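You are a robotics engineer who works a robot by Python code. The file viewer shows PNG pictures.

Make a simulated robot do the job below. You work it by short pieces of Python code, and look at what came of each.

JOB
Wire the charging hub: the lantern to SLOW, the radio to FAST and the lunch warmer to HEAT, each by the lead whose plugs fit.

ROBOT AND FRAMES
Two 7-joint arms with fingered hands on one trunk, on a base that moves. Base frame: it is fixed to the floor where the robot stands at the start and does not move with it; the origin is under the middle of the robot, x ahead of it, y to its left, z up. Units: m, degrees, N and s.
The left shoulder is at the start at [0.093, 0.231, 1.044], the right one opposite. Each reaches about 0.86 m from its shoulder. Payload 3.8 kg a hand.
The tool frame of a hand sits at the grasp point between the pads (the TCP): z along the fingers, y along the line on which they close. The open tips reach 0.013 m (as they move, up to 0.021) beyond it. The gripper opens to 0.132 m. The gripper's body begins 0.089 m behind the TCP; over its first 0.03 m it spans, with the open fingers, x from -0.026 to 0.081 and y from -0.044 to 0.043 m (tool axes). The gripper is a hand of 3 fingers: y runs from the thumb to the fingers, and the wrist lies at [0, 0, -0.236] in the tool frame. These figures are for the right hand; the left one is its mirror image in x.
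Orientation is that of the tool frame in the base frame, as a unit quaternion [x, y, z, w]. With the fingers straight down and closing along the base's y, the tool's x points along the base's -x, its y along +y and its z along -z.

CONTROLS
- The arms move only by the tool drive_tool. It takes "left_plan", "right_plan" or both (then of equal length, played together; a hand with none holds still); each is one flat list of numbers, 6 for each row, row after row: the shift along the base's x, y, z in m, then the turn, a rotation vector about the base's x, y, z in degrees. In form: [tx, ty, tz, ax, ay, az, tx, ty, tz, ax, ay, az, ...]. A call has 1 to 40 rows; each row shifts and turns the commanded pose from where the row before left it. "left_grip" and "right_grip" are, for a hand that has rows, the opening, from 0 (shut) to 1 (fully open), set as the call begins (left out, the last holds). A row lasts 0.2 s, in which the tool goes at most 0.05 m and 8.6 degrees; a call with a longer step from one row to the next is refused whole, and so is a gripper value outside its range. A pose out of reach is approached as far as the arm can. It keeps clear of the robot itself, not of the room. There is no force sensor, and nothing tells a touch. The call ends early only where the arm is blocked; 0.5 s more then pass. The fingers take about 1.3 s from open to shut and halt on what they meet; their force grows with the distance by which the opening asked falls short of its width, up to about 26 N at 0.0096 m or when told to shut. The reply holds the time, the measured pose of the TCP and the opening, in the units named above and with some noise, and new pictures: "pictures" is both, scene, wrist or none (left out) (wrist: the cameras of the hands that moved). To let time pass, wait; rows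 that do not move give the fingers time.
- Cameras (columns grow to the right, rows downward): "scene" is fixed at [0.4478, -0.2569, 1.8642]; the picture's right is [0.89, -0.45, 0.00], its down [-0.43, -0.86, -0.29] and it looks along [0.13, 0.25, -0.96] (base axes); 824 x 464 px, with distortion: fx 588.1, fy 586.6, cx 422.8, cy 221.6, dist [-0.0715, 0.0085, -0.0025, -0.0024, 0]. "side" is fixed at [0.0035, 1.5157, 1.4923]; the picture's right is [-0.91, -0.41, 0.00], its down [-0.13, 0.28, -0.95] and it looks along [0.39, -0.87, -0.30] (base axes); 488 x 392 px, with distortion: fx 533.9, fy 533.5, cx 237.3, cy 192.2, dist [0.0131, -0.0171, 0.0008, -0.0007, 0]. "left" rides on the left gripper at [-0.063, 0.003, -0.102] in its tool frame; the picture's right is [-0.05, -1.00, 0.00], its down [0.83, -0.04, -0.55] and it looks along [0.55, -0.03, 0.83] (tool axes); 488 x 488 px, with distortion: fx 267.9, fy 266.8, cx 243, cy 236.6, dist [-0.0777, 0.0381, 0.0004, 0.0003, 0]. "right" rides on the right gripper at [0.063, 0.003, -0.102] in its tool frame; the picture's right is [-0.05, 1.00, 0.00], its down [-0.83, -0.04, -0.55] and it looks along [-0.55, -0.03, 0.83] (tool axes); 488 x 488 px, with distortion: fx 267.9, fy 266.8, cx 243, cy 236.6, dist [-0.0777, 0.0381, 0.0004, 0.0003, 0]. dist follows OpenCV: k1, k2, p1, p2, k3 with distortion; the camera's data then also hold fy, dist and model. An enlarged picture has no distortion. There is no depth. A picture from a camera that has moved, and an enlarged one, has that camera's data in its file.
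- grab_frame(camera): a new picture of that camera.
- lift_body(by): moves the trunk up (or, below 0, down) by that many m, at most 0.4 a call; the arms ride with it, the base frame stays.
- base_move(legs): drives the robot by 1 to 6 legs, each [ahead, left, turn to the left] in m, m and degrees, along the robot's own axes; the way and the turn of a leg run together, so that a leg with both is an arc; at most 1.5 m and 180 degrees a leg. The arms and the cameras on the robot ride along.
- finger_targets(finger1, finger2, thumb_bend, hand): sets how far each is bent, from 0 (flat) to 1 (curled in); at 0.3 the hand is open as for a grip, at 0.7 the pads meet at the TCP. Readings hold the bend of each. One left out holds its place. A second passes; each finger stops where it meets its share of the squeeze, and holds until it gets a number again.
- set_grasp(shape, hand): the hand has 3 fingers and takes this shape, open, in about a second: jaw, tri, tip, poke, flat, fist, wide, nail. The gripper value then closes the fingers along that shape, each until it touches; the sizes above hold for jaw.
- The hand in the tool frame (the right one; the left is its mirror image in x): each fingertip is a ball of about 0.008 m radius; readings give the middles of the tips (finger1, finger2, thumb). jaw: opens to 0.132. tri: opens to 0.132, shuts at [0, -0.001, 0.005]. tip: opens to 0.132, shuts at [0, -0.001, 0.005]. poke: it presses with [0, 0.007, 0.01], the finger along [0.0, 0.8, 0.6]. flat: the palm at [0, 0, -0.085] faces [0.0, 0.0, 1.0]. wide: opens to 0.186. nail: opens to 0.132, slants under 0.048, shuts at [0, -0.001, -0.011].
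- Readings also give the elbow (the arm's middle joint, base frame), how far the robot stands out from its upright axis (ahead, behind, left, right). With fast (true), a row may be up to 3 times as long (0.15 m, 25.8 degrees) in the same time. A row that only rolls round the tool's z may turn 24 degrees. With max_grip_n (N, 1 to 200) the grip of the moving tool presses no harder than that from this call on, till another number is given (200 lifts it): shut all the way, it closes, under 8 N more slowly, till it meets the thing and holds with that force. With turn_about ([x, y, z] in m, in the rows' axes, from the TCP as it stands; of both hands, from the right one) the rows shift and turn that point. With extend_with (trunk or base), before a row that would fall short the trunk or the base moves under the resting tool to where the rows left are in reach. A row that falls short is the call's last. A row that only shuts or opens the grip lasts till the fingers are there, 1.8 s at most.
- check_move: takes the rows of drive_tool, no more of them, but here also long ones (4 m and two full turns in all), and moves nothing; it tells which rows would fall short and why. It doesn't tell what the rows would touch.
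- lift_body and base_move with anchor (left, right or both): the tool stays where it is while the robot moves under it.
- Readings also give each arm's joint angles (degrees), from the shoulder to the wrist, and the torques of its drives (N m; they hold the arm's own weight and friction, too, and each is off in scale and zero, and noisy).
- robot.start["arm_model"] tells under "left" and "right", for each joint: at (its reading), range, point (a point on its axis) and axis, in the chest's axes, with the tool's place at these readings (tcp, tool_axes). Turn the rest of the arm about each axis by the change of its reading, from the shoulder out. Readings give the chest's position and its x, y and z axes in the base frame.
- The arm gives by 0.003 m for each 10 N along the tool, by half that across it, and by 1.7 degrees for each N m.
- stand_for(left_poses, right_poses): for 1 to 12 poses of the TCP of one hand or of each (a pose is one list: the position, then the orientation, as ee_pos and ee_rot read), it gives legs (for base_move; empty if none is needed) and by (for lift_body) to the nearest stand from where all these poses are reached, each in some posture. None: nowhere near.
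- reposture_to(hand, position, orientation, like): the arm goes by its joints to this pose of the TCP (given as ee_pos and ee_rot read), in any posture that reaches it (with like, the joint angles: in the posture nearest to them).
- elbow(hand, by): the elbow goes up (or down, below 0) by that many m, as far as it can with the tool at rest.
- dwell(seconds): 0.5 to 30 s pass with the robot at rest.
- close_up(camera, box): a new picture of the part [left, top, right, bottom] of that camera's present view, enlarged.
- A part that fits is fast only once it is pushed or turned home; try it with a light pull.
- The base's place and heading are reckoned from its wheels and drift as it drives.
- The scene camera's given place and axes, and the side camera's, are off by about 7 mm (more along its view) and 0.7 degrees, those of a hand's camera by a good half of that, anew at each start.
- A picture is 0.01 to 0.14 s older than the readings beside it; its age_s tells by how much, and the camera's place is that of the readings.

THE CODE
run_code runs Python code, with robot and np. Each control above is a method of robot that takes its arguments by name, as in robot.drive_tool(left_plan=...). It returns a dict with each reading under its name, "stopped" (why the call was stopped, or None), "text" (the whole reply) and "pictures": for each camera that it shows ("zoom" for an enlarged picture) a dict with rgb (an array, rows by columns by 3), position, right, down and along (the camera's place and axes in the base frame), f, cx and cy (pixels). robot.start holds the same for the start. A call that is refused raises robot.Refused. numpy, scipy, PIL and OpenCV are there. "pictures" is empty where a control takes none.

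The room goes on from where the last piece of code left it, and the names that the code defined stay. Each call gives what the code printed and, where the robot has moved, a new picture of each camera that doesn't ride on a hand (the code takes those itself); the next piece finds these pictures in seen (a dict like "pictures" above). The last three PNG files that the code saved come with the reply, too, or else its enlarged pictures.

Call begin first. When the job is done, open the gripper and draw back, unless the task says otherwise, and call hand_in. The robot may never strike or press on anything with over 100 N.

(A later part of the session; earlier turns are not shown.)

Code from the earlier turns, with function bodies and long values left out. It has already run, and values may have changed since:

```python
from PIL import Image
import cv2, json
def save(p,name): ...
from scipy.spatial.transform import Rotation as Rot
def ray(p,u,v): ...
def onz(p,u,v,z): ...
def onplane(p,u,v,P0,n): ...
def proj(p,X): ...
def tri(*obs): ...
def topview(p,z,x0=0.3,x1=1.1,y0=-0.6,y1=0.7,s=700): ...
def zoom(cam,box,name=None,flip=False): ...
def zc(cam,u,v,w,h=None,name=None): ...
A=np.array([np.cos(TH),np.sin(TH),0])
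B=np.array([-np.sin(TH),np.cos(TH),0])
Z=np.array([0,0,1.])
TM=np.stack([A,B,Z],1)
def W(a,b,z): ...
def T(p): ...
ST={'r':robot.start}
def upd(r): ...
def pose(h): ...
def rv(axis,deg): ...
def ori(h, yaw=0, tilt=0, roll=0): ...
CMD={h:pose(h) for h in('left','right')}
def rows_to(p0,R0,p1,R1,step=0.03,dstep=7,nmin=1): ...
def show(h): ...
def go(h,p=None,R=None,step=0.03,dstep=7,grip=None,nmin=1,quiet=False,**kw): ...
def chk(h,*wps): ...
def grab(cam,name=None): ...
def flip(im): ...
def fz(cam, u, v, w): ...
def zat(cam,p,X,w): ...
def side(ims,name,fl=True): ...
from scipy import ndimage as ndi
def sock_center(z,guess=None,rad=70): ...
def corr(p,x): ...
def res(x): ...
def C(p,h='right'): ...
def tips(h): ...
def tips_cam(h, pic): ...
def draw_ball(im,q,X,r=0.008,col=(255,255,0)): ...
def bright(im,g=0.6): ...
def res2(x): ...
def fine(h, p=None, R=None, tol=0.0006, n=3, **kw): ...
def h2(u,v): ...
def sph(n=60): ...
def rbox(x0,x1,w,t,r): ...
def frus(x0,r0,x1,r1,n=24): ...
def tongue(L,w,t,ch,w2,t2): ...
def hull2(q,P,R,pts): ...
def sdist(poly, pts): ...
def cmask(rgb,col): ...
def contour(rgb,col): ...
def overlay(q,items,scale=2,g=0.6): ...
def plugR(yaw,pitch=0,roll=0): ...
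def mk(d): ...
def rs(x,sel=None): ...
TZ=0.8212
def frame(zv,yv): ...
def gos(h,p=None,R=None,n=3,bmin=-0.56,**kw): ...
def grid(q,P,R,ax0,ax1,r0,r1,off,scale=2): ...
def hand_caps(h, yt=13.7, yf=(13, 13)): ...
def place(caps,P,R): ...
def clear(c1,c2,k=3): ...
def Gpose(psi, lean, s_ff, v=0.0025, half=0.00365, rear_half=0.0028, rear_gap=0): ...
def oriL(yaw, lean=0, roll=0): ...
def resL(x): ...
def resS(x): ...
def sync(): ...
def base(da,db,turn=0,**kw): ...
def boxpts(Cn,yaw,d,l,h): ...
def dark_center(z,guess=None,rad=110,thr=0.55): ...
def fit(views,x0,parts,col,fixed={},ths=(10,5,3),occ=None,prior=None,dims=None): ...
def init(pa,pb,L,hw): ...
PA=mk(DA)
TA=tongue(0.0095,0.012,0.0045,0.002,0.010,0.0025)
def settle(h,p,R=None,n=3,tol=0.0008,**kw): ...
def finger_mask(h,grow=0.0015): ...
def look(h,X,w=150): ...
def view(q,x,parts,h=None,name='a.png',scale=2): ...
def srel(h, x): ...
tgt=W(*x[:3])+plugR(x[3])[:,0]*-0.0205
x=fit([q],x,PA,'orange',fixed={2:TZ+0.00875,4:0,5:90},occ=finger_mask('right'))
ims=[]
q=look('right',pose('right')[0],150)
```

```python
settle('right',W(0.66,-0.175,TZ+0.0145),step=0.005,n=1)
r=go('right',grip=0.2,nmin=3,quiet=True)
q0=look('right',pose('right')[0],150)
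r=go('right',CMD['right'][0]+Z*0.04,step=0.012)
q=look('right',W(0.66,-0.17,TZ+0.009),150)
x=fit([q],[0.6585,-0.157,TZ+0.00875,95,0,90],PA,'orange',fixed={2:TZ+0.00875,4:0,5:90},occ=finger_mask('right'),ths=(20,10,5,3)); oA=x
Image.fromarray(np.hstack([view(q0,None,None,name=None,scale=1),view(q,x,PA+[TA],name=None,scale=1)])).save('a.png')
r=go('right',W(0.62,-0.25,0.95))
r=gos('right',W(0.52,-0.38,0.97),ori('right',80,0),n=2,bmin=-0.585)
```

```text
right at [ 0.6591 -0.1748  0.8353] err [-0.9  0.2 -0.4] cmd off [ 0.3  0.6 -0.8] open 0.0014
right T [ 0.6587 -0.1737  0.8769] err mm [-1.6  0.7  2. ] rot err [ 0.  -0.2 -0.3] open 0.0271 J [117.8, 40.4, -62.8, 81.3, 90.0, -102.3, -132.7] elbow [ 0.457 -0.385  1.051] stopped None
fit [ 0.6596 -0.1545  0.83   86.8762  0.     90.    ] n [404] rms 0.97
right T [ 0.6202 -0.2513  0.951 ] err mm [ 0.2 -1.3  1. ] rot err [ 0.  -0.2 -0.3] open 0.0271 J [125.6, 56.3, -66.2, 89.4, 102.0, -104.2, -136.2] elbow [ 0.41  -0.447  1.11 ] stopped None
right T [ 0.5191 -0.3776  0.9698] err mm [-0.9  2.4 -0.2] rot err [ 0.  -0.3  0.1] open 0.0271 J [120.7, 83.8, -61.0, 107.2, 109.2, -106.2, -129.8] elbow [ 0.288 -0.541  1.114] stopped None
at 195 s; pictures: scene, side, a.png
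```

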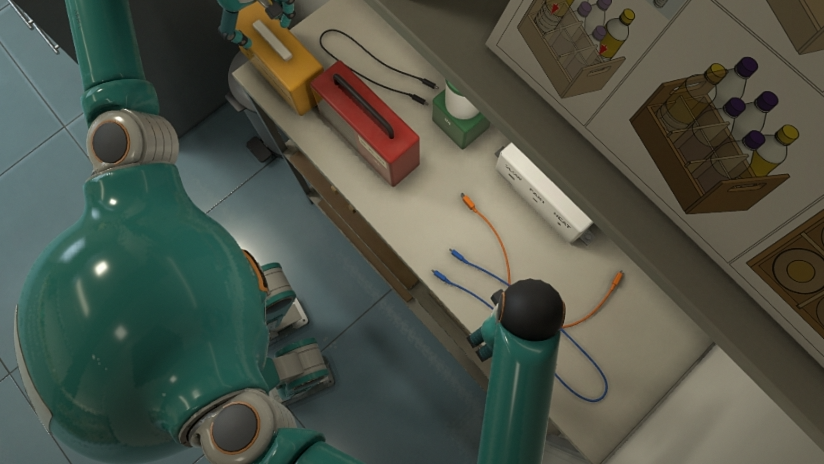

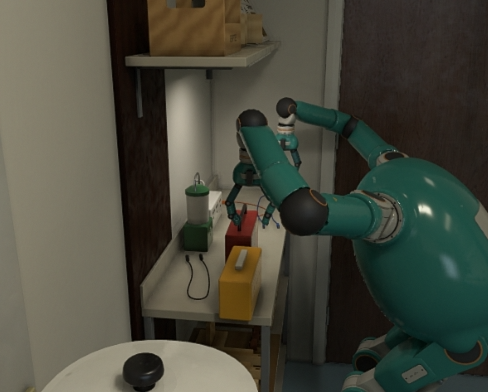

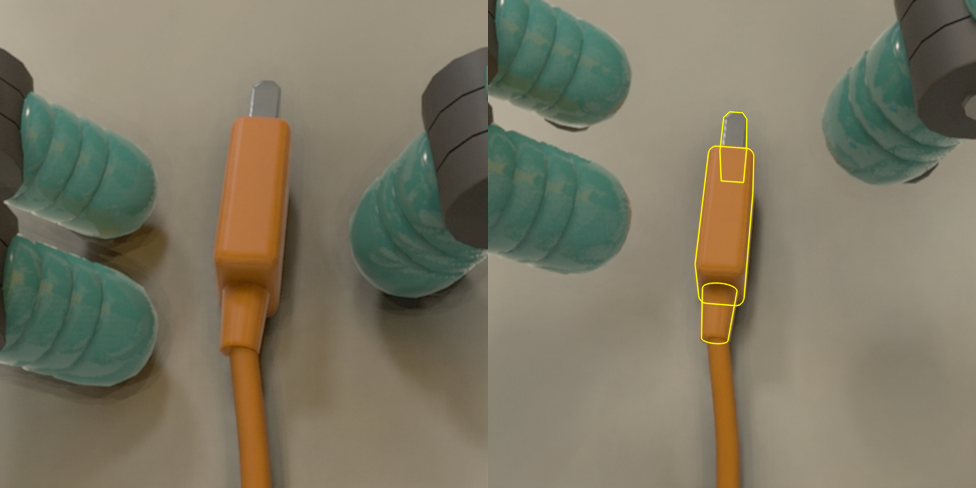

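```python
def ft(h,**k):
    r=upd(robot.finger_targets(hand=h,**k)); print(h,'tips',r[h+'_fingertips'],'bend',r[h+'_bend'],r[h+'_opening']); return r
PSI=33
def gtarget(x,s=-0.005,h=0.0098,lean=0):
    ax=plugR(x[3])[:,0]; side_=plugR(x[3])[:,1]
    Rg=rv(side_,lean)@oriL(x[3]-PSI)
    c=W(*x[:3])+ax*s; c[2]=TZ+h
    return c-Rg@np.array([0.006,-0.0003,0.0045]),Rg
tgt,Rg=gtarget(oA)
r=go('left',W(0.58,0.0,1.03),oriL(85),grip=0.3)
r=go('left',W(0.63,-0.16,1.02),Rg)
r=go('left',tgt+Z*0.05,Rg)
ft('left',finger1=0.52,finger2=0.62,thumb_bend=0.62)
settle('left',tgt+Z*0.014,step=0.01)
q=look('left',W(*oA[:3])-plugR(oA[3])[:,0]*0.01)
x=fit([q],oA,PA,'orange',fixed={2:TZ+0.00875,4:0,5:90},occ=finger_mask('left'),ths=(20,10,5,3))
print(srel('left',x)); view(q,x,PA+[TA]);
```

```text
left T [ 0.5762 -0.0006  1.0311] err mm [-3.8 -0.6  1.1] rot err [ 0.2 -0.1 -0. ] open 0.0391 J [142.6, 65.7, -72.7, 105.9, -59.4, 103.2, -93.4] elbow [0.557 0.287 1.186] stopped None
left T [ 0.6291 -0.1609  1.0184] err mm [-0.9 -0.9 -1.6] rot err [ 0.   0.2 -0.1] open 0.0392 J [141.8, 35.4, -73.5, 68.7, -70.7, 105.0, -133.1] elbow [0.571 0.115 1.169] stopped None
left T [ 0.654  -0.1653  0.8839] err mm [-2.  -0.8 -1.6] rot err [ 0.   0.  -0.1] open 0.0392 J [129.9, 35.4, -78.9, 75.1, -78.3, 92.5, -132.7] elbow [0.592 0.127 1.103] stopped None
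left tips [[-0.0118, 0.0364, 0.0057], [0.0121, 0.0212, 0.0052], [0.0001, -0.0231, 0.0043]] bend [0.52, 0.62, 0.61] 0.0463
left at [ 0.6577 -0.1659  0.8497] err [ 1.7 -1.4  0.2] cmd off [2.1 0.2 0.1] open 0.0463
fit [ 0.6596 -0.1558  0.83   86.6043  0.     90.    ] n [463] rms 1.07
[[-39.7912  14.05    22.8429]
 [-11.4676  14.55    23.01  ]
 [  2.4385  15.45   -20.7291]]
at 204 s; pictures: scene, side, a.png
```

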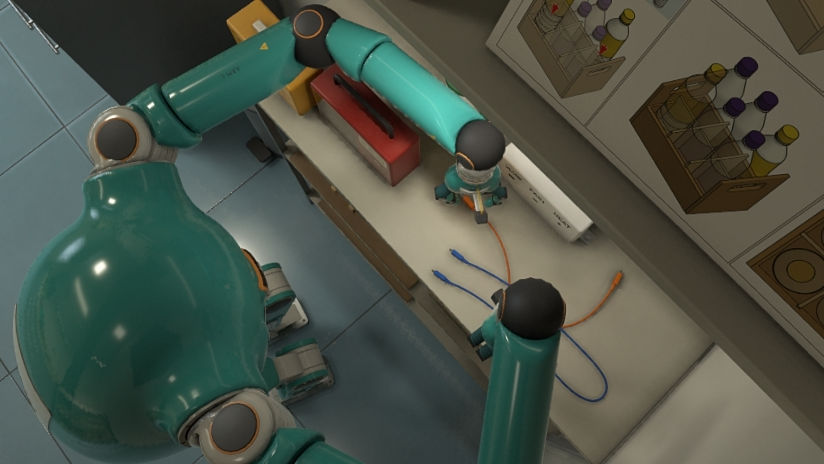

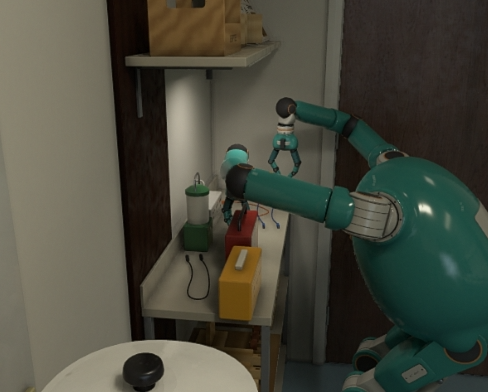

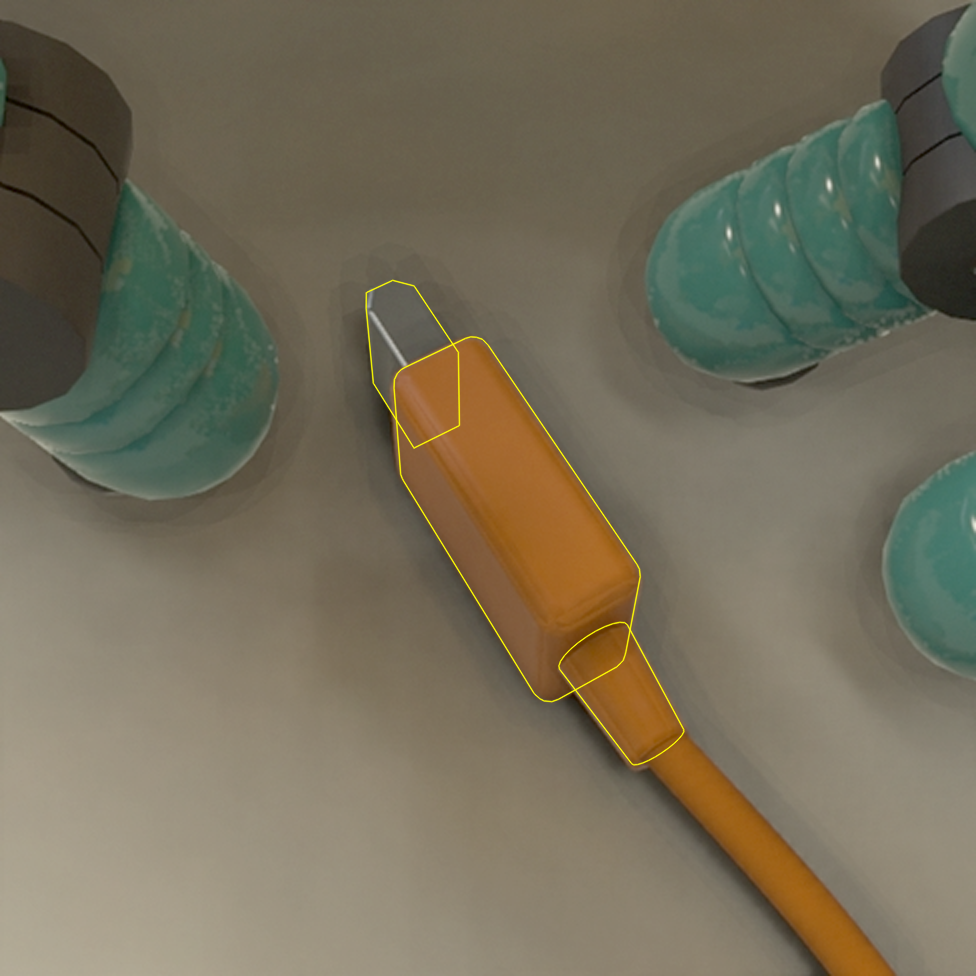

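```python
tgt,Rg=gtarget(x)
settle('left',tgt,step=0.004,n=2,max_grip_n=12)
ft('left',finger2=0.72,thumb_bend=0.72)
upd(robot.dwell(seconds=0.5))
q1=look('left',pose('left')[0],150)
x1=fit([q1],x,PA,'orange',fixed={2:TZ+0.00875,4:0},occ=finger_mask('left'),ths=(20,10,5,3)); print(srel('left',x1))
r=go('left',CMD['left'][0]+Z*0.03,step=0.008); print(r['left_fingertips'])
q2=look('left',pose('left')[0],150)
x2=fit([q2],x1+np.array([0,0,0.03,0,0,0]),PA,'orange',occ=finger_mask('left'),ths=(20,10,5,3)); print(srel('left',x2))
Image.fromarray(np.hstack([view(q1,x1,PA+[TA],name=None),view(q2,x2,PA+[TA],name=None)])).save('a.png')
```

```text
left at [ 0.6551 -0.1661  0.8352] err [-0.9 -0.3 -0.3] cmd off [ 1.1  0.5 -0.6] open 0.0463
left tips [[-0.0118, 0.0364, 0.0057], [0.0113, 0.012, 0.0054], [0.0003, -0.0062, 0.0031]] bend [0.52, 0.68, 0.72] 0.0306
fit [ 0.6589 -0.1566  0.83   91.7655  0.     72.3312] n [83] rms 0.90
[[-41.1342  -5.6946  16.3944]
 [ -7.6607  -5.279   12.7835]
 [ -6.6921   5.2683  -6.4899]]
left T [ 0.6557 -0.1661  0.8653] err mm [-1.5 -0.8  0.4] rot err [ 0.   0.  -0.1] open 0.0287 J [128.4, 35.3, -80.2, 75.9, -79.2, 90.2, -132.5] elbow [0.593 0.13  1.097] stopped None
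[[-0.0118, 0.0364, 0.0057], [0.0124, 0.013, 0.0064], [-0.0001, -0.0046, 0.0022]]
fit [ 0.6589 -0.1629  0.8718 86.9349 18.1849 75.9232] n [113] rms 1.44
[[-35.2678  -6.3242  20.0527]
 [ -4.0829 -15.4252  11.2005]
 [ -3.5806  -6.0508  -8.6872]]
at 209 s; pictures: scene, side, a.png
```

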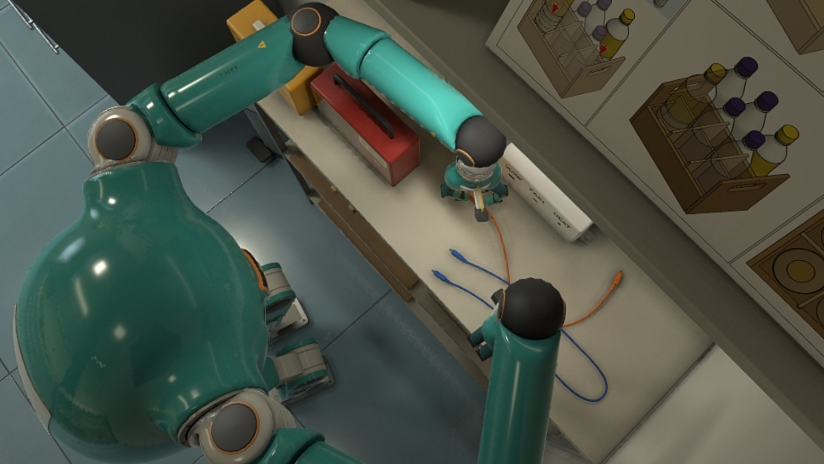

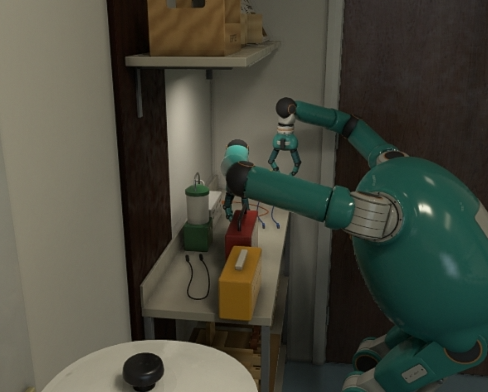

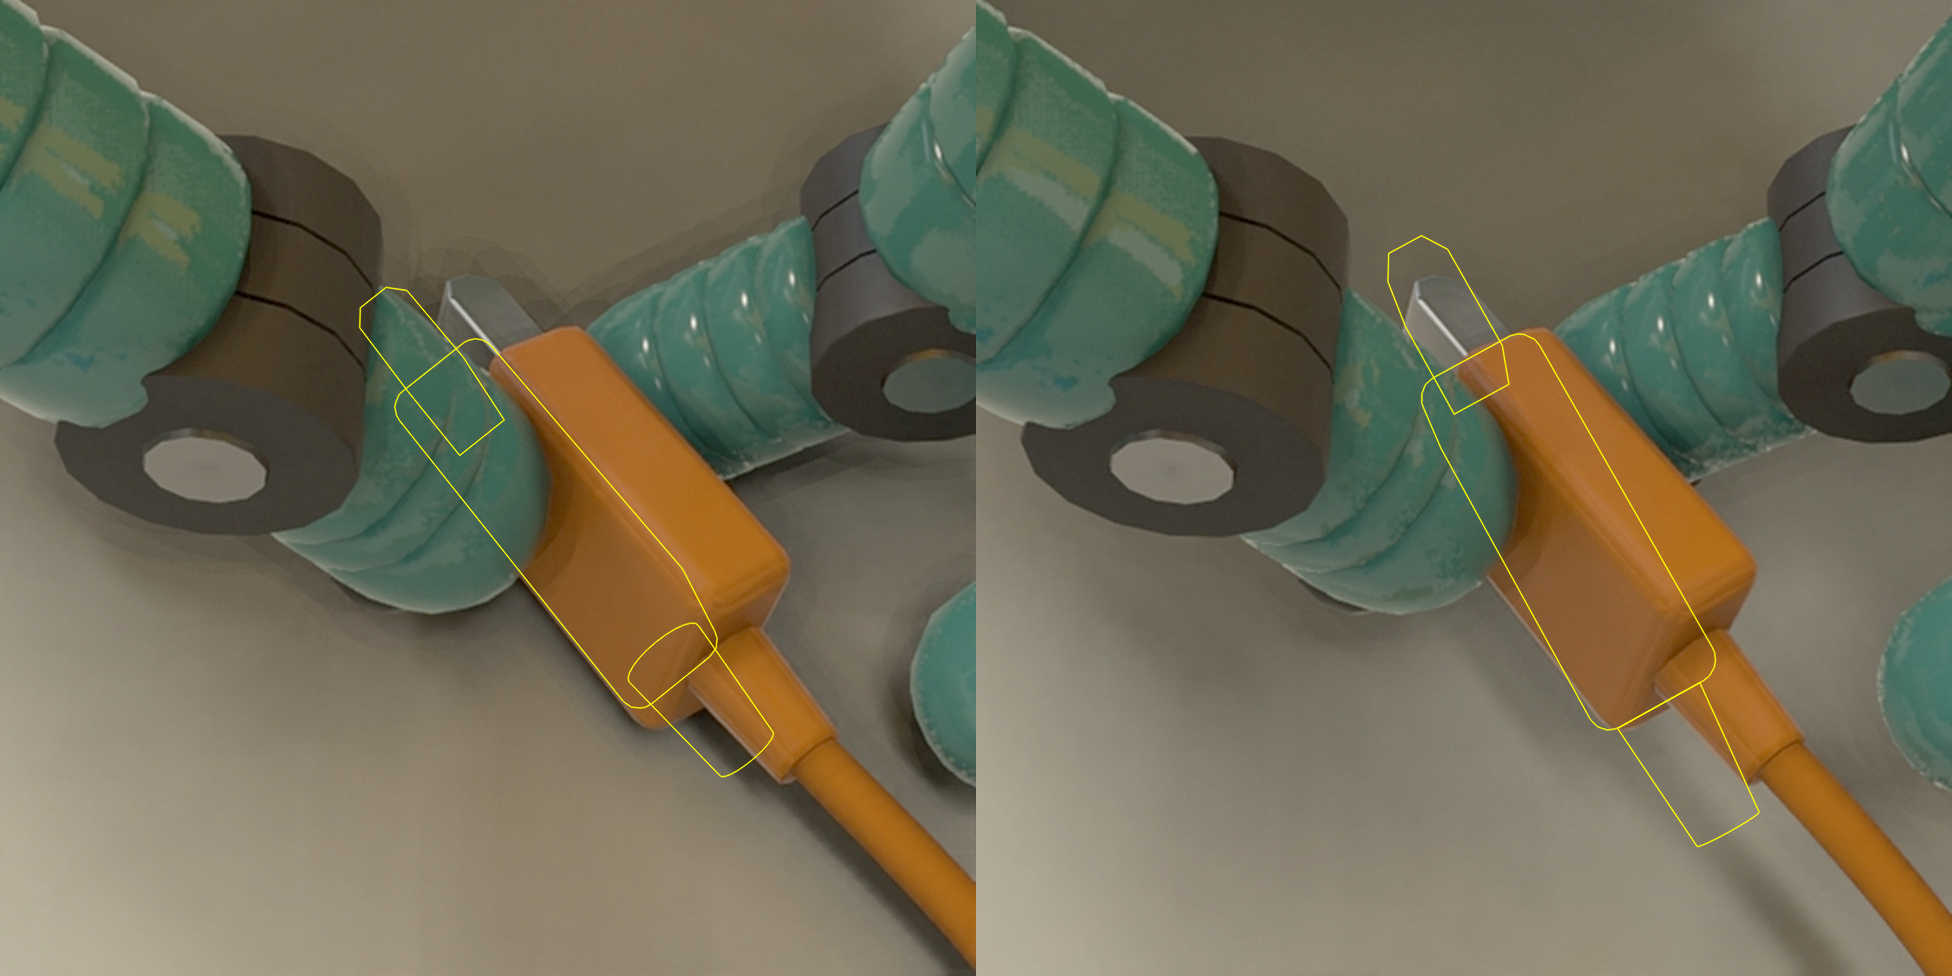

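```python
HPo=W(0.635,-0.16,0.935)
r=go('left',HPo,oriL(100-PSI),step=0.012,dstep=4)
RI=rv(Z,10+8)@frame(A,-Z)
r=gos('right',W(0.53,-0.26,0.95),rv(B,45)@RI,n=4,bmin=-0.585,grip=0.26)
r=gos('right',W(0.56,-0.215,0.93),RI,n=4,bmin=-0.585)
upd(robot.dwell(seconds=0.5))
ql=look('left',pose('left')[0],150); qr=look('right',pose('left')[0],130)
Image.fromarray(np.hstack([view(ql,None,None,name=None),view(qr,None,None,name=None)])).save('a.png')
```

```text
left T [ 0.634  -0.1603  0.9349] err mm [-1.  -0.3 -0.1] rot err [-0.  -0.2 -0.3] open 0.0287 J [134.6, 37.3, -77.3, 77.9, -74.3, 95.9, -117.0] elbow [0.586 0.131 1.131] stopped None
right T [ 0.5324 -0.2611  0.9497] err mm [ 2.4 -1.1 -0.3] rot err [-0.1  0.  -0.1] open 0.0345 J [66.2, 75.4, -3.8, 143.7, 77.8, -79.4, -125.7] elbow [ 0.242 -0.562  0.967] stopped None
right T [ 0.5365 -0.2593  0.9498] err mm [-23.5 -44.3  19.8] rot err [-11.   41.9   0.7] open 0.0345 J [65.1, 67.7, -0.1, 143.6, 74.6, -85.2, -128.6] elbow [ 0.26  -0.549  0.926] stopped None
at 219 s; pictures: scene, side, a.png
```

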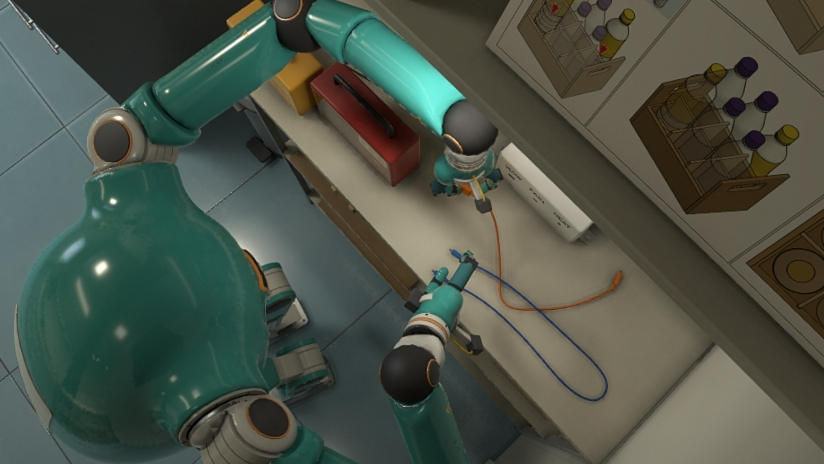

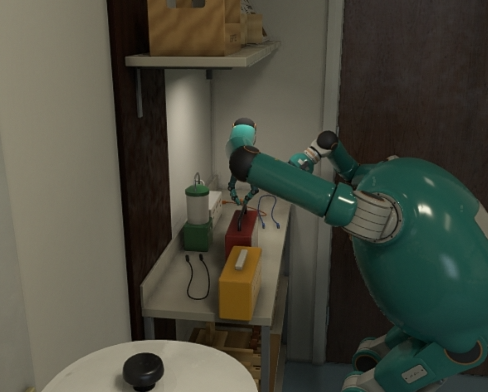

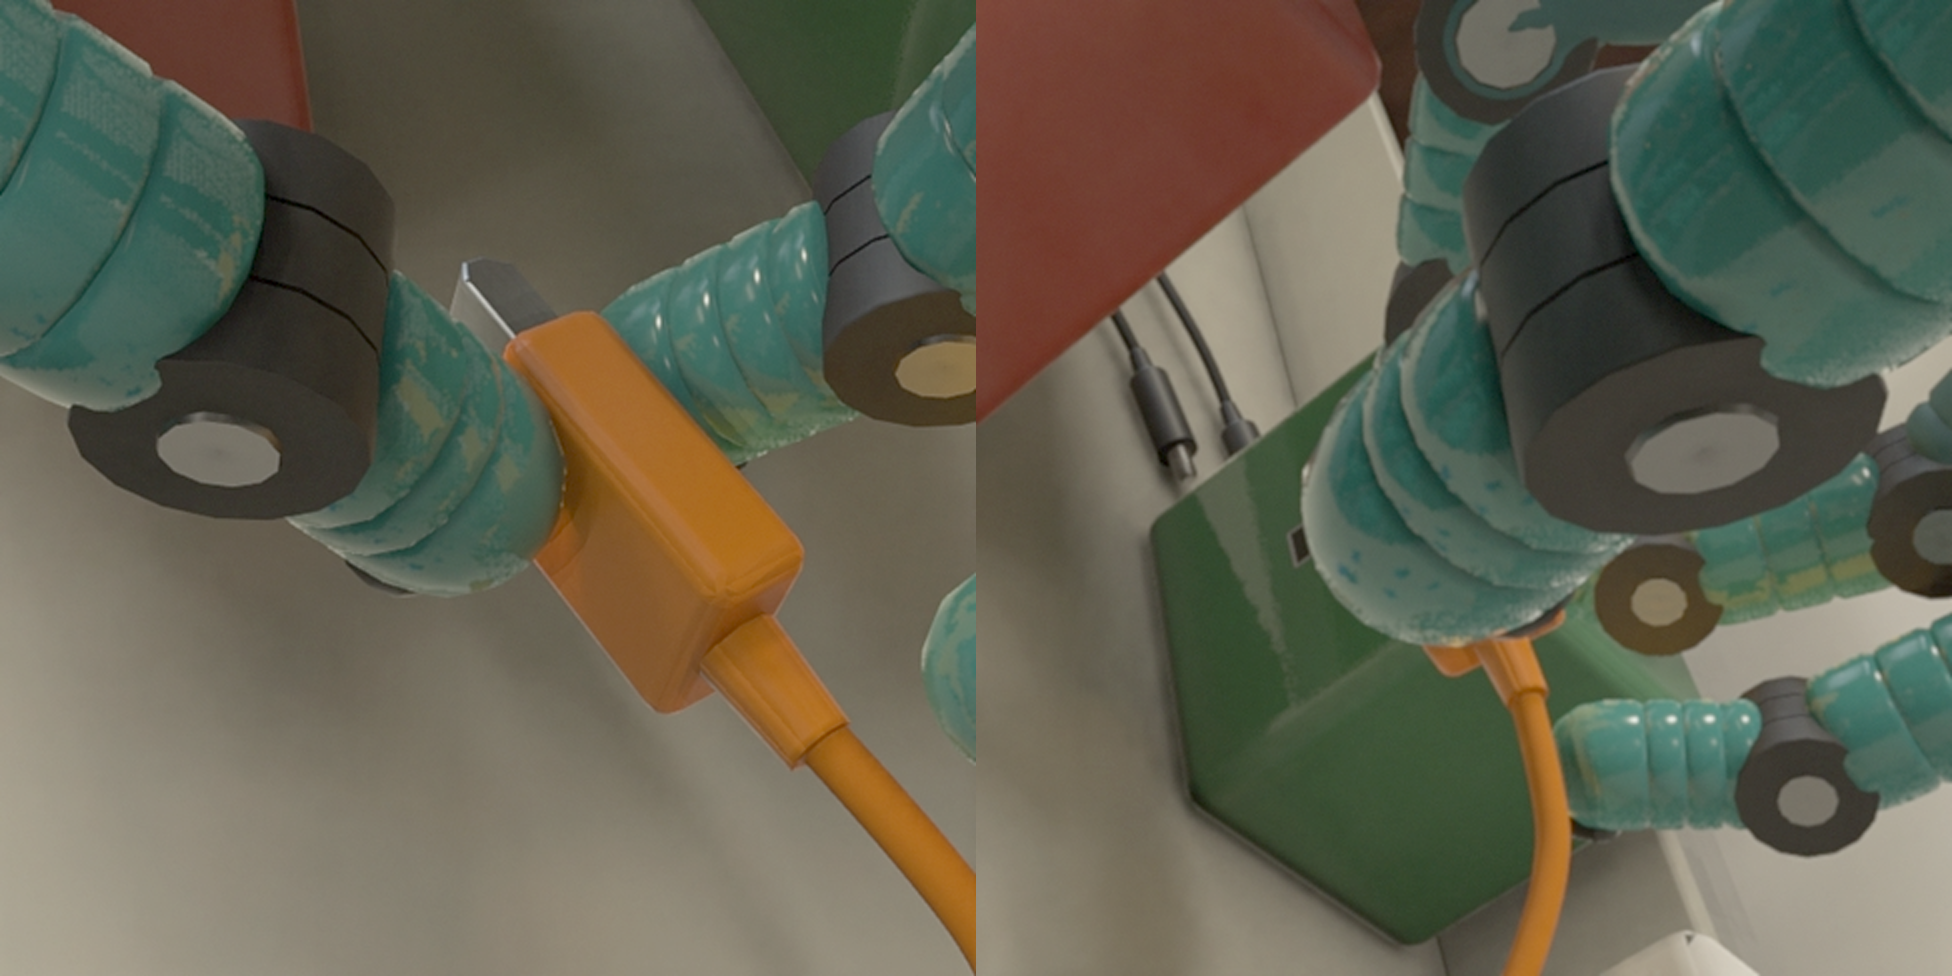

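```python
print([l for l in r['text'].split('\n') if ':' not in l or 'short' in l or 'limit' in l])
sync()
_go=go
def go(h,p=None,R=None,**kw):
    r=_go(h,p,R,**kw); pm,Rm=pose(h)
    if np.linalg.norm(pm-CMD[h][0])>0.010 or np.degrees(Rot.from_matrix(Rm@CMD[h][1].T).magnitude())>4:
        print('SHORT'); show(h); print([l for l in r['text'].split('\n') if 'short' in l or 'limit' in l or 'block' in l]); CMD[h]=pose(h); r=dict(r); r['stopped']=r['stopped'] or 'short'
    return r
pl0=pose('left')[0]
r=upd(robot.lift_body(by=0.07,anchor='both')); print(r['stopped'],T(r['chest position']),r['chest axes'],T(pose('left')[0]-pl0)); sync(); show('left'); show('right')
chk('right',(W(0.56,-0.24,0.94),rv(B,22)@RI),(W(0.575,-0.215,0.93),RI),(W(0.635,-0.185,0.93),RI))
```

```text
['right hand out of reach, approached as far as the arm can: row 1 (row 1: joint 4 at its end (1 is at the shoulder); short by 0.006 m and 5.0 degrees)']
None [ 0.1624 -0.01    1.0961] [[0.9107, -0.0008, -0.413], [0.0008, 1.0, 0.0], [0.413, -0.0004, 0.9107]] [ 0.0008  0.0019 -0.0025]
left T [ 0.6336 -0.1598  0.9336] err mm [0. 0. 0.] rot err [0. 0. 0.] open 0.0287 J [124.2, 34.5, -83.0, 77.7, -76.4, 87.2, -118.8] elbow [0.577 0.137 1.179] stopped None
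right T [ 0.5376 -0.2595  0.9488] err mm [0. 0. 0.] rot err [0. 0. 0.] open 0.0345 J [46.8, 54.5, -3.0, 142.6, 60.2, -84.3, -139.2] elbow [ 0.221 -0.513  0.919] stopped None
right hand would fall short: row 1, 2 (row 1: joint 4 at its end (1 is at the shoulder); short by 0.025 m and 17.0 degrees; another posture of the arm reaches the last pose; with extend_with the robot looks for a place from which the rows are in reach)
right fingertips at the last pose, as now bent (base frame): [[0.671, -0.022, 0.907], [0.658, -0.002, 0.906], [0.663, -0.013, 0.957]]
at 220 s; pictures: scene, side
```

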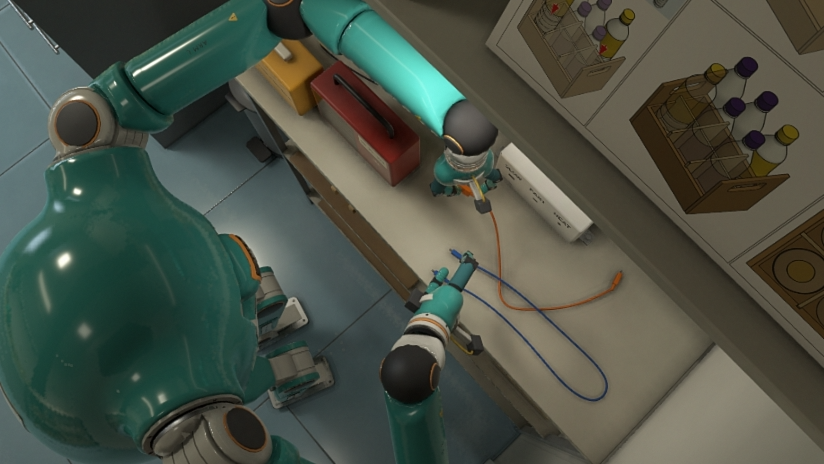

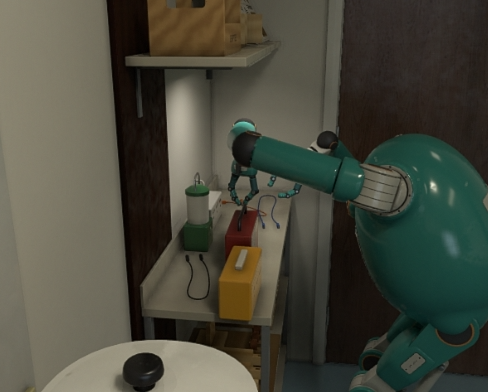

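```python
AM=robot.start['arm_model']
def fk(h,J,chest=None):
    m=AM[h]; r=ST['r']; cp=np.array(r['chest position']); cR=np.array(r['chest axes']).T
    if chest is not None: cp,cR=chest
    Rm=np.eye(3); t=np.zeros(3); pts=[]
    for i in range(7):
        p=Rm@np.array(m['point'][i])+t; a=Rm@np.array(m['axis'][i]); pts.append(cp+cR@p)
        Q=rv(a,J[i]-m['at'][i]); Rm=Q@Rm; t=Q@(t-p)+p
    return cp+cR@(Rm@np.array(m['tcp'])+t), cR@Rm@np.array(m['tool_axes']).T, pts
for h in('left','right'):
    p,R,pts=fk(h,ST['r'][h+'_joint angles']); print(T(p),T(pose(h)[0]),np.degrees(Rot.from_matrix(R@pose(h)[1].T).magnitude())); print([T(x).round(3) for x in pts]); print('sh-wrist',np.linalg.norm(pts[1]-pts[5]))
for nm,P,R in [('r1',W(0.56,-0.24,0.94),rv(B,22)@RI),('r2',W(0.575,-0.215,0.93),RI),('r3',W(0.635,-0.185,0.93),RI)]:
    print(nm,T(P-R[:,2]*0.236),np.linalg.norm(P-R[:,2]*0.236-pts[1]))
```

```text
[ 0.6339 -0.1616  0.9339] [ 0.6336 -0.1598  0.9336] 0.18117218808538882
[array([0.225, 0.153, 1.088]), array([0.268, 0.203, 1.109]), array([0.361, 0.191, 1.13 ]), array([0.576, 0.132, 1.177]), array([0.614, 0.04 , 1.18 ]), array([ 0.634, -0.161,  1.17 ]), array([ 0.634, -0.161,  1.115])]
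sh-wrist 0.5202816344192892
[ 0.5369 -0.2601  0.9493] [ 0.5376 -0.2595  0.9488] 0.15928973583571732
[array([ 0.135, -0.183,  1.088]), array([ 0.133, -0.252,  1.087]), array([ 0.151, -0.331,  1.034]), array([ 0.22 , -0.514,  0.919]), array([ 0.286, -0.467,  0.976]), array([ 0.374, -0.336,  1.103]), array([ 0.412, -0.318,  1.067])]
sh-wrist 0.25587126605084803
r1 [ 0.3519 -0.3129  1.0241] 0.2359902306858851
r2 [ 0.3506 -0.2879  0.93  ] 0.2709332324990122
r3 [ 0.4106 -0.2579  0.93  ] 0.3191200232879479
at 220 s; pictures: none, as the robot has not moved
```

```python
wps=[(W(0.565,-0.25,0.945),rv(B,36)@RI),(W(0.588,-0.24,0.935),rv(B,20)@RI),(W(0.585,-0.215,0.93),RI)]
c=chk('right',*wps)
if 'every row' in c['text']:
    for p,R in wps:
        r=go('right',p,R,dstep=5)
        if r['stopped']: break
upd(robot.dwell(seconds=0.5))
ql=look('left',pose('left')[0],150); qr=look('right',pose('left')[0],130)
Image.fromarray(np.hstack([view(ql,None,None,name=None),view(qr,None,None,name=None)])).save('a.png')
```

```text
every row is in reach
right fingertips at the last pose, as now bent (base frame): [[0.63, -0.064, 0.907], [0.617, -0.044, 0.906], [0.623, -0.054, 0.957]]
right T [ 0.5624 -0.2483  0.9461] err mm [-2.6  1.7  1.1] rot err [ 0.  -0.2  0.2] open 0.0345 J [45.4, 51.3, -7.3, 142.1, 49.2, -78.0, -141.7] elbow [ 0.22  -0.498  0.9  ] stopped None
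right T [ 0.5855 -0.2406  0.937 ] err mm [-2.5 -0.6  2. ] rot err [-0.2 -0.2  0. ] open 0.0345 J [34.9, 44.7, -11.5, 141.2, 29.6, -59.2, -149.4] elbow [ 0.175 -0.473  0.858] stopped None
right T [ 0.5827 -0.2155  0.9304] err mm [-2.3 -0.5  0.4] rot err [ 0.  -0.5 -0. ] open 0.0345 J [23.7, 37.2, -19.4, 137.1, 2.5, -30.7, -149.6] elbow [ 0.12  -0.429  0.822] stopped None
at 224 s; pictures: scene, side, a.png
```

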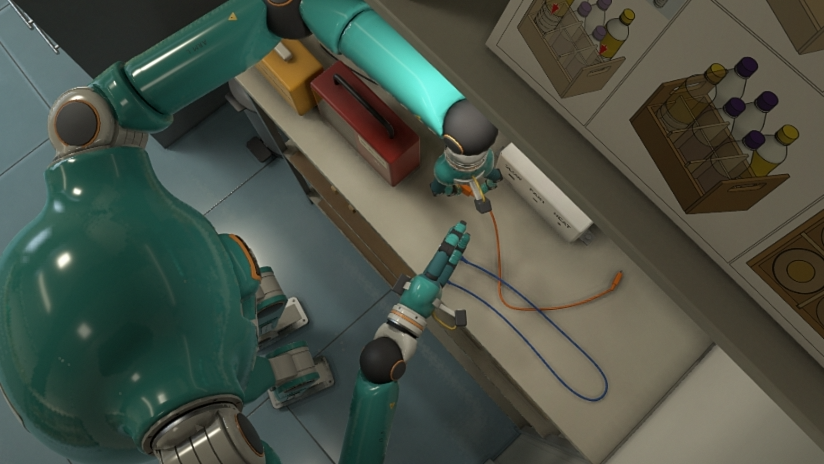

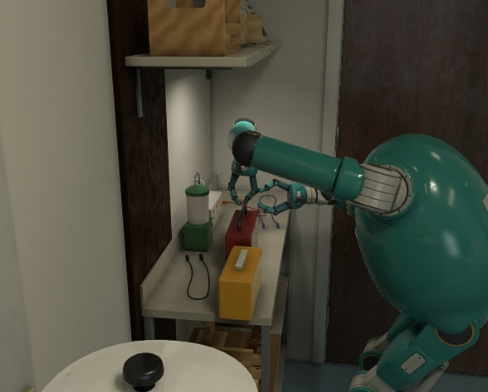

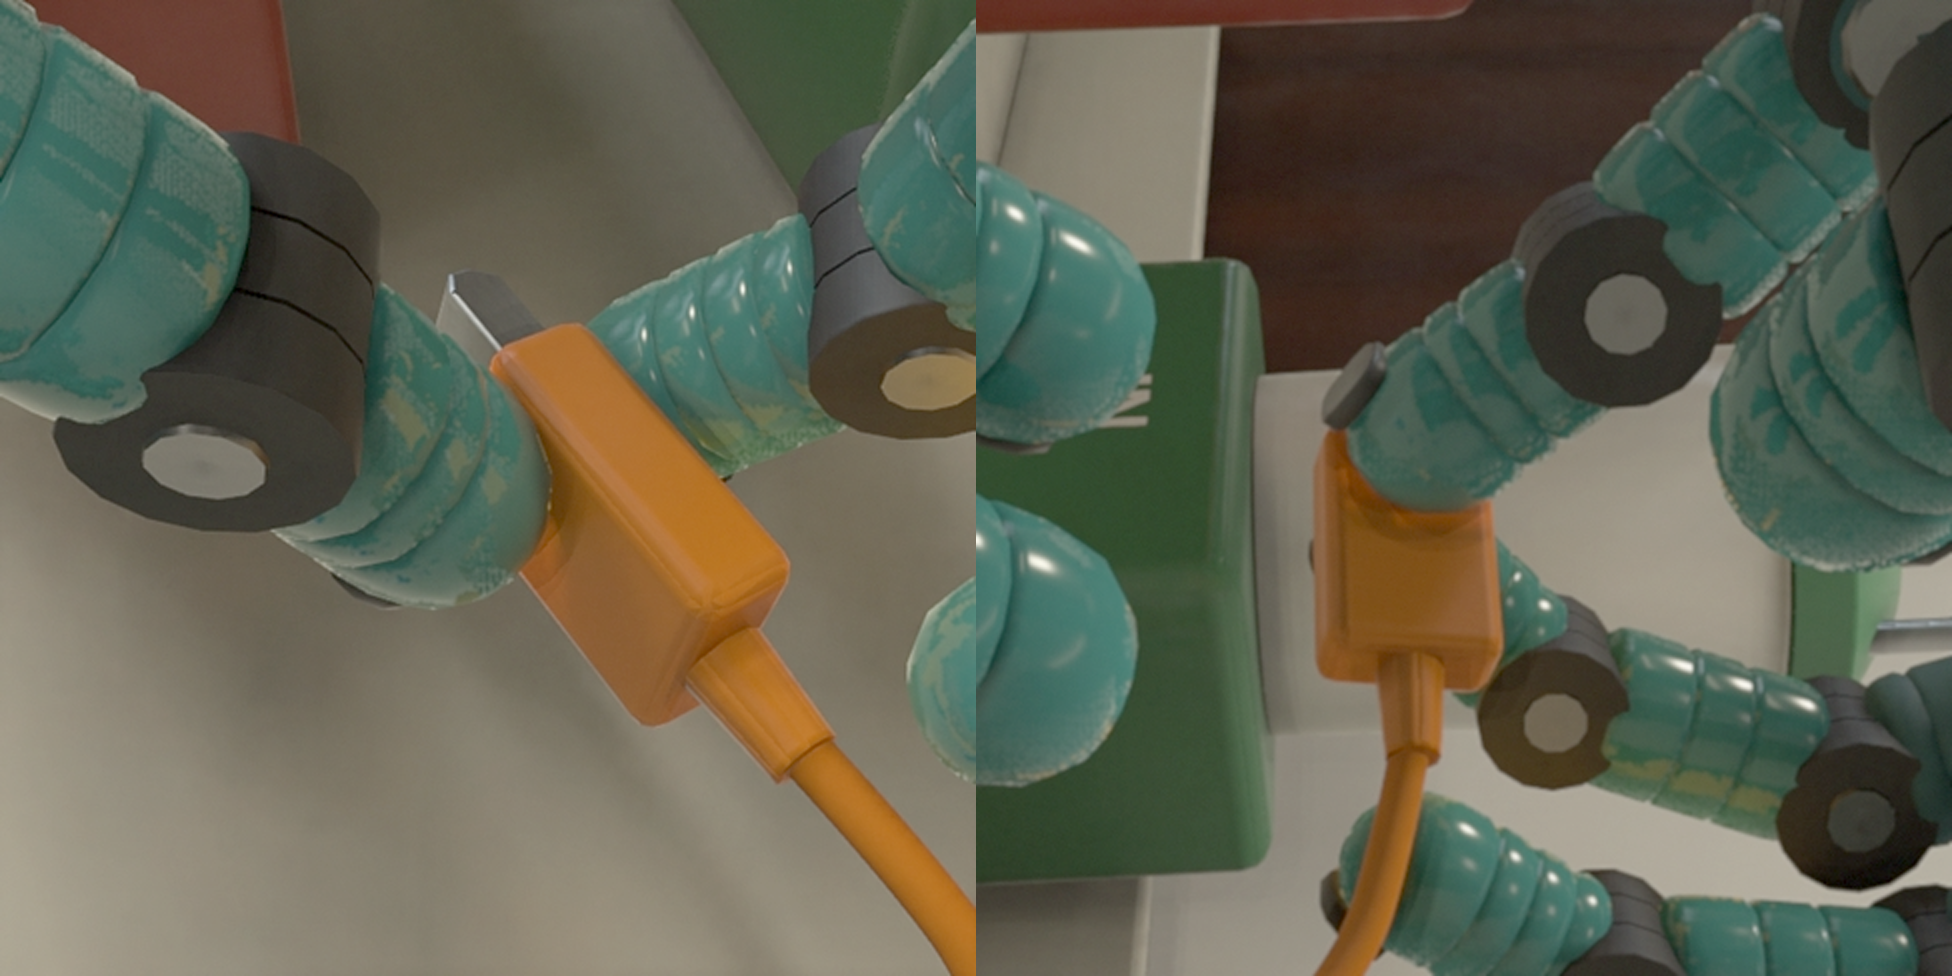

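```python
from scipy.optimize import minimize
def teal(rgb):
    im=cv2.GaussianBlur(np.asarray(rgb).astype('float32'),(0,0),1.0); R_,G_,B_=im[...,0],im[...,1],im[...,2]; s_=R_+G_+B_+10
    return ((G_-R_)/s_>0.035)&((G_-B_)/s_>-0.02)&((B_-R_)/s_>-0.08)
def render(q,x,parts,k=1):
    H,Wd=q['rgb'].shape[:2]; m=np.zeros((H//k,Wd//k),'uint8'); P,R=W(*x[:3]),plugR(*x[3:6])
    for pp in parts:
        uv=proj(q,P+pp@R.T).T/k
        cv2.fillConvexPoly(m,cv2.convexHull(np.round(uv*16).astype('int32')),1,cv2.LINE_8,4)
    return m>0
def coarse(views,x0,parts,col,fixed={},spread=(0.005,12),n=400,seed=0):
    rng=np.random.default_rng(seed); k=2; ws=[]
    parts=[pp[::3] if len(pp)>200 else pp for pp in parts]
    for q in views:
        c=cmask(q['rgb'],col); t=ndi.binary_dilation(teal(q['rgb']),iterations=2)
        w=np.where(c,1.0,np.where(t,-0.15,-1.5)); H,Wd=w.shape; ws.append(w[:H//k*k:k,:Wd//k*k:k])
    x=np.array(x0,float)
    for i,v in fixed.items(): x[i]=v
    free=np.array([i not in fixed for i in range(6)]); sg=np.array([spread[0]]*3+[spread[1]]*3)*free
    f=lambda x:sum(w[render(q,x,parts,k)].sum() for q,w in zip(views,ws))
    mu=x
    for it in range(9):
        X=mu+rng.normal(size=(n//2 if it==0 else 70,6))*sg; X[0]=mu; sc=np.array([f(x) for x in X]); el=X[np.argsort(-sc)[:12]]
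        mu=el.mean(0); sg=0.7*el.std(0)+0.3*sg
    return mu
tealocc=lambda q: ndi.binary_dilation(teal(q['rgb']),iterations=4)
def fit2(views,x0,parts,col,fixed={},spread=(0.005,12),**kw):
    x=coarse(views,x0,parts,col,fixed,spread)
    return fit(views,x,parts,col,fixed=fixed,occ=tealocc,ths=(8,4,3),**kw)
xe=[*T(pose('left')[0]+plugR(100)[:,0]*0.011+A*0.003-Z*0.006),102,0,95]
x=fit2([ql,qr],xe,PA,'orange'); print(srel('left',x))
Image.fromarray(np.hstack([view(ql,x,PA+[TA],name=None),view(qr,x,PA+[TA],name=None)])).save('a.png')
```

```text
fit [  0.6392  -0.1519   0.931  104.7753   2.4968  99.8769] n [361, 191] rms 0.94
[[-38.9372   3.0297  13.6966]
 [ -5.5193   0.2493  10.6631]
 [ -4.1683   1.0475 -10.3758]]
at 224 s; pictures: a.png
```

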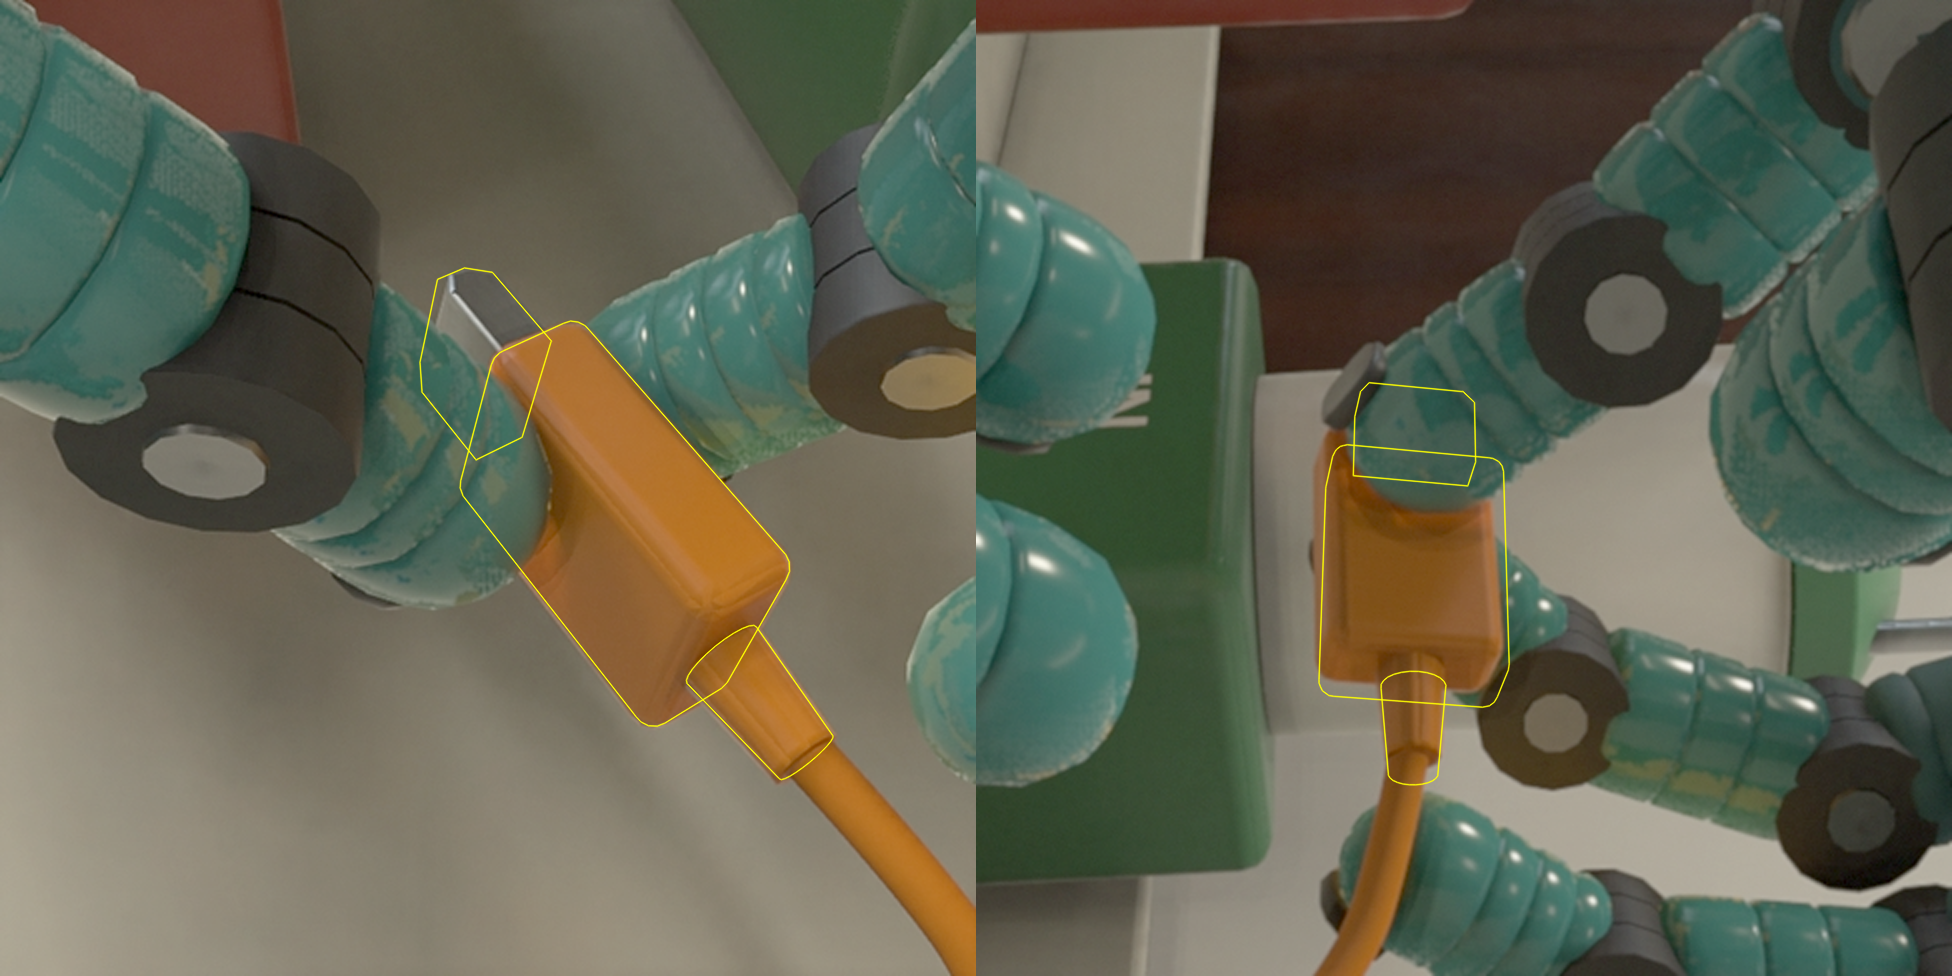

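```python
def refit(q,x,parts,col,sp=0.0015,sa=2.0,w=3):
    d=W(*x[:3])-q['position']; d=T(d/np.linalg.norm(d)); x0_=x.copy()
    pr=lambda y: np.r_[(y[:3]-x0_[:3])@d/sp,(y[3:6]-x0_[3:6])/sa]*w
    return fit([q],x,parts,col,occ=tealocc,ths=(16,8,4,3),prior=pr)
def Ipose(x,s=-0.020,lean=6,roll=3):
    P,R=W(*x[:3]),plugR(*x[3:6])
    Ri=R@np.diag([-1,-1,1.])@rv([0,1,0],-lean)@rv([1,0,0],-roll)
    return P+R[:,0]*s-Ri@np.array([0,-0.0005,0.005]),Ri
def caps_now(h):
    t=ST['r'][h+'_fingertips']; return place(hand_caps(h,-t[2][1]*1000,(t[0][1]*1000,t[1][1]*1000)),*pose(h))
fmt=lambda c:[(float(a),b,c_) for a,b,c_ in c]
xr=refit(qr,x,PA,'orange')
Pi,Ri=Ipose(xr); print(T(Pi),TM.T@Ri)
Rp=plugR(*xr[3:6]); print([Rp.T@(Pi+Ri@np.array(t)-W(*xr[:3]))*1000 for t in ([0.012,0.01,0.0058],[-0.012,0.0145,0.0058],[0,-0.0155,0.004])])
cg=caps_now('left')
for dz,ds in [(0.05,0.01),(0.03,0.01),(0.015,0.008),(0,0.006),(0,0)]:
    print(dz,ds,fmt(clear(cg,place(hand_caps('right',24,(23,23)),Pi-Ri[:,2]*dz-Rp[:,0]*ds,Ri),2)))
print(fmt(clear(cg,place(hand_caps('right',15.5,(10,14.5)),Pi,Ri),3)))
```

```text
fit [  0.639   -0.1481   0.9307 114.1797   1.9835  95.6519] n [286] rms 1.67
[ 0.6429 -0.1689  0.9302] [[ 0.5019 -0.1487  0.8521]
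 [-0.8638 -0.0353  0.5026]
 [-0.0447 -0.9882 -0.1462]]
[array([-31.9082, -10.5275,   1.5024]), array([ -8.0643, -15.0213,  -1.2406]), array([-20.0223,  15.0318,  -0.2124])]
0.05 0.01 [(27.0, 'th1', 'th0'), (28.5, 'th0', 'th0')]
0.03 0.01 [(14.9, 'th0', 'f20'), (18.1, 'th1', 'th0')]
0.015 0.008 [(7.6, 'th0', 'f20'), (13.4, 'th0', 'th0')]
0 0.006 [(-0.8, 'f21', 'th0'), (-0.3, 'f20', 'th0')]
0 0 [(-1.0, 'f20', 'th0'), (-0.6, 'f21', 'th0')]
[(-4.1, 'f20', 'th0'), (0.2, 'th0', 'f20'), (0.5, 'f21', 'th0')]
at 224 s; pictures: none, as the robot has not moved
```

```python
xl=fit([ql],x,PA,'orange',occ=tealocc,ths=(4,3)); print(srel('left',xl))
xr=refit(qr,x,PA,'orange',sa=0.05)
view(qr,xr,PA+[TA]);
for nm,xx in (('joint',x),('right',xr)):
  Pi,Ri=Ipose(xx); Rp=plugR(*xx[3:6])
  for dz,ds in [(0.015,0.008),(0,0.006),(0,0)]:
    print(nm,dz,ds,fmt(clear(cg,place(hand_caps('right',24,(23,23)),Pi-Ri[:,2]*dz-Rp[:,0]*ds,Ri),2)))
  print(fmt(clear(cg,place(hand_caps('right',15.5,(10,14.5)),Pi,Ri),3)))
```

```text
fit [  0.6392  -0.1518   0.9308 104.8509   2.6873 100.0812] n [361] rms 0.63
[[-39.0227   3.3593  13.5118]
 [ -5.6078   0.4662  10.5512]
 [ -4.215    1.1839 -10.4879]]
fit [  0.6378  -0.151    0.931  104.7773   2.4937  99.8752] n [251] rms 1.17
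joint 0.015 0.008 [(8.2, 'th0', 'f20'), (15.0, 'th0', 'th0')]
joint 0 0.006 [(4.1, 'f21', 'th0'), (4.6, 'f20', 'th0')]
joint 0 0 [(2.1, 'f20', 'th0'), (2.2, 'f21', 'th0')]
[(-1.5, 'th0', 'f20'), (0.4, 'f20', 'th0'), (3.8, 'f21', 'th0')]
right 0.015 0.008 [(8.0, 'th0', 'f20'), (13.7, 'th0', 'th0')]
right 0 0.006 [(4.5, 'f21', 'th0'), (4.8, 'f20', 'th0')]
right 0 0 [(2.6, 'f20', 'th0'), (3.0, 'f21', 'th0')]
[(-2.1, 'th0', 'f20'), (0.6, 'f20', 'th0'), (4.4, 'th0', 'th0')]
at 224 s; pictures: a.png
```

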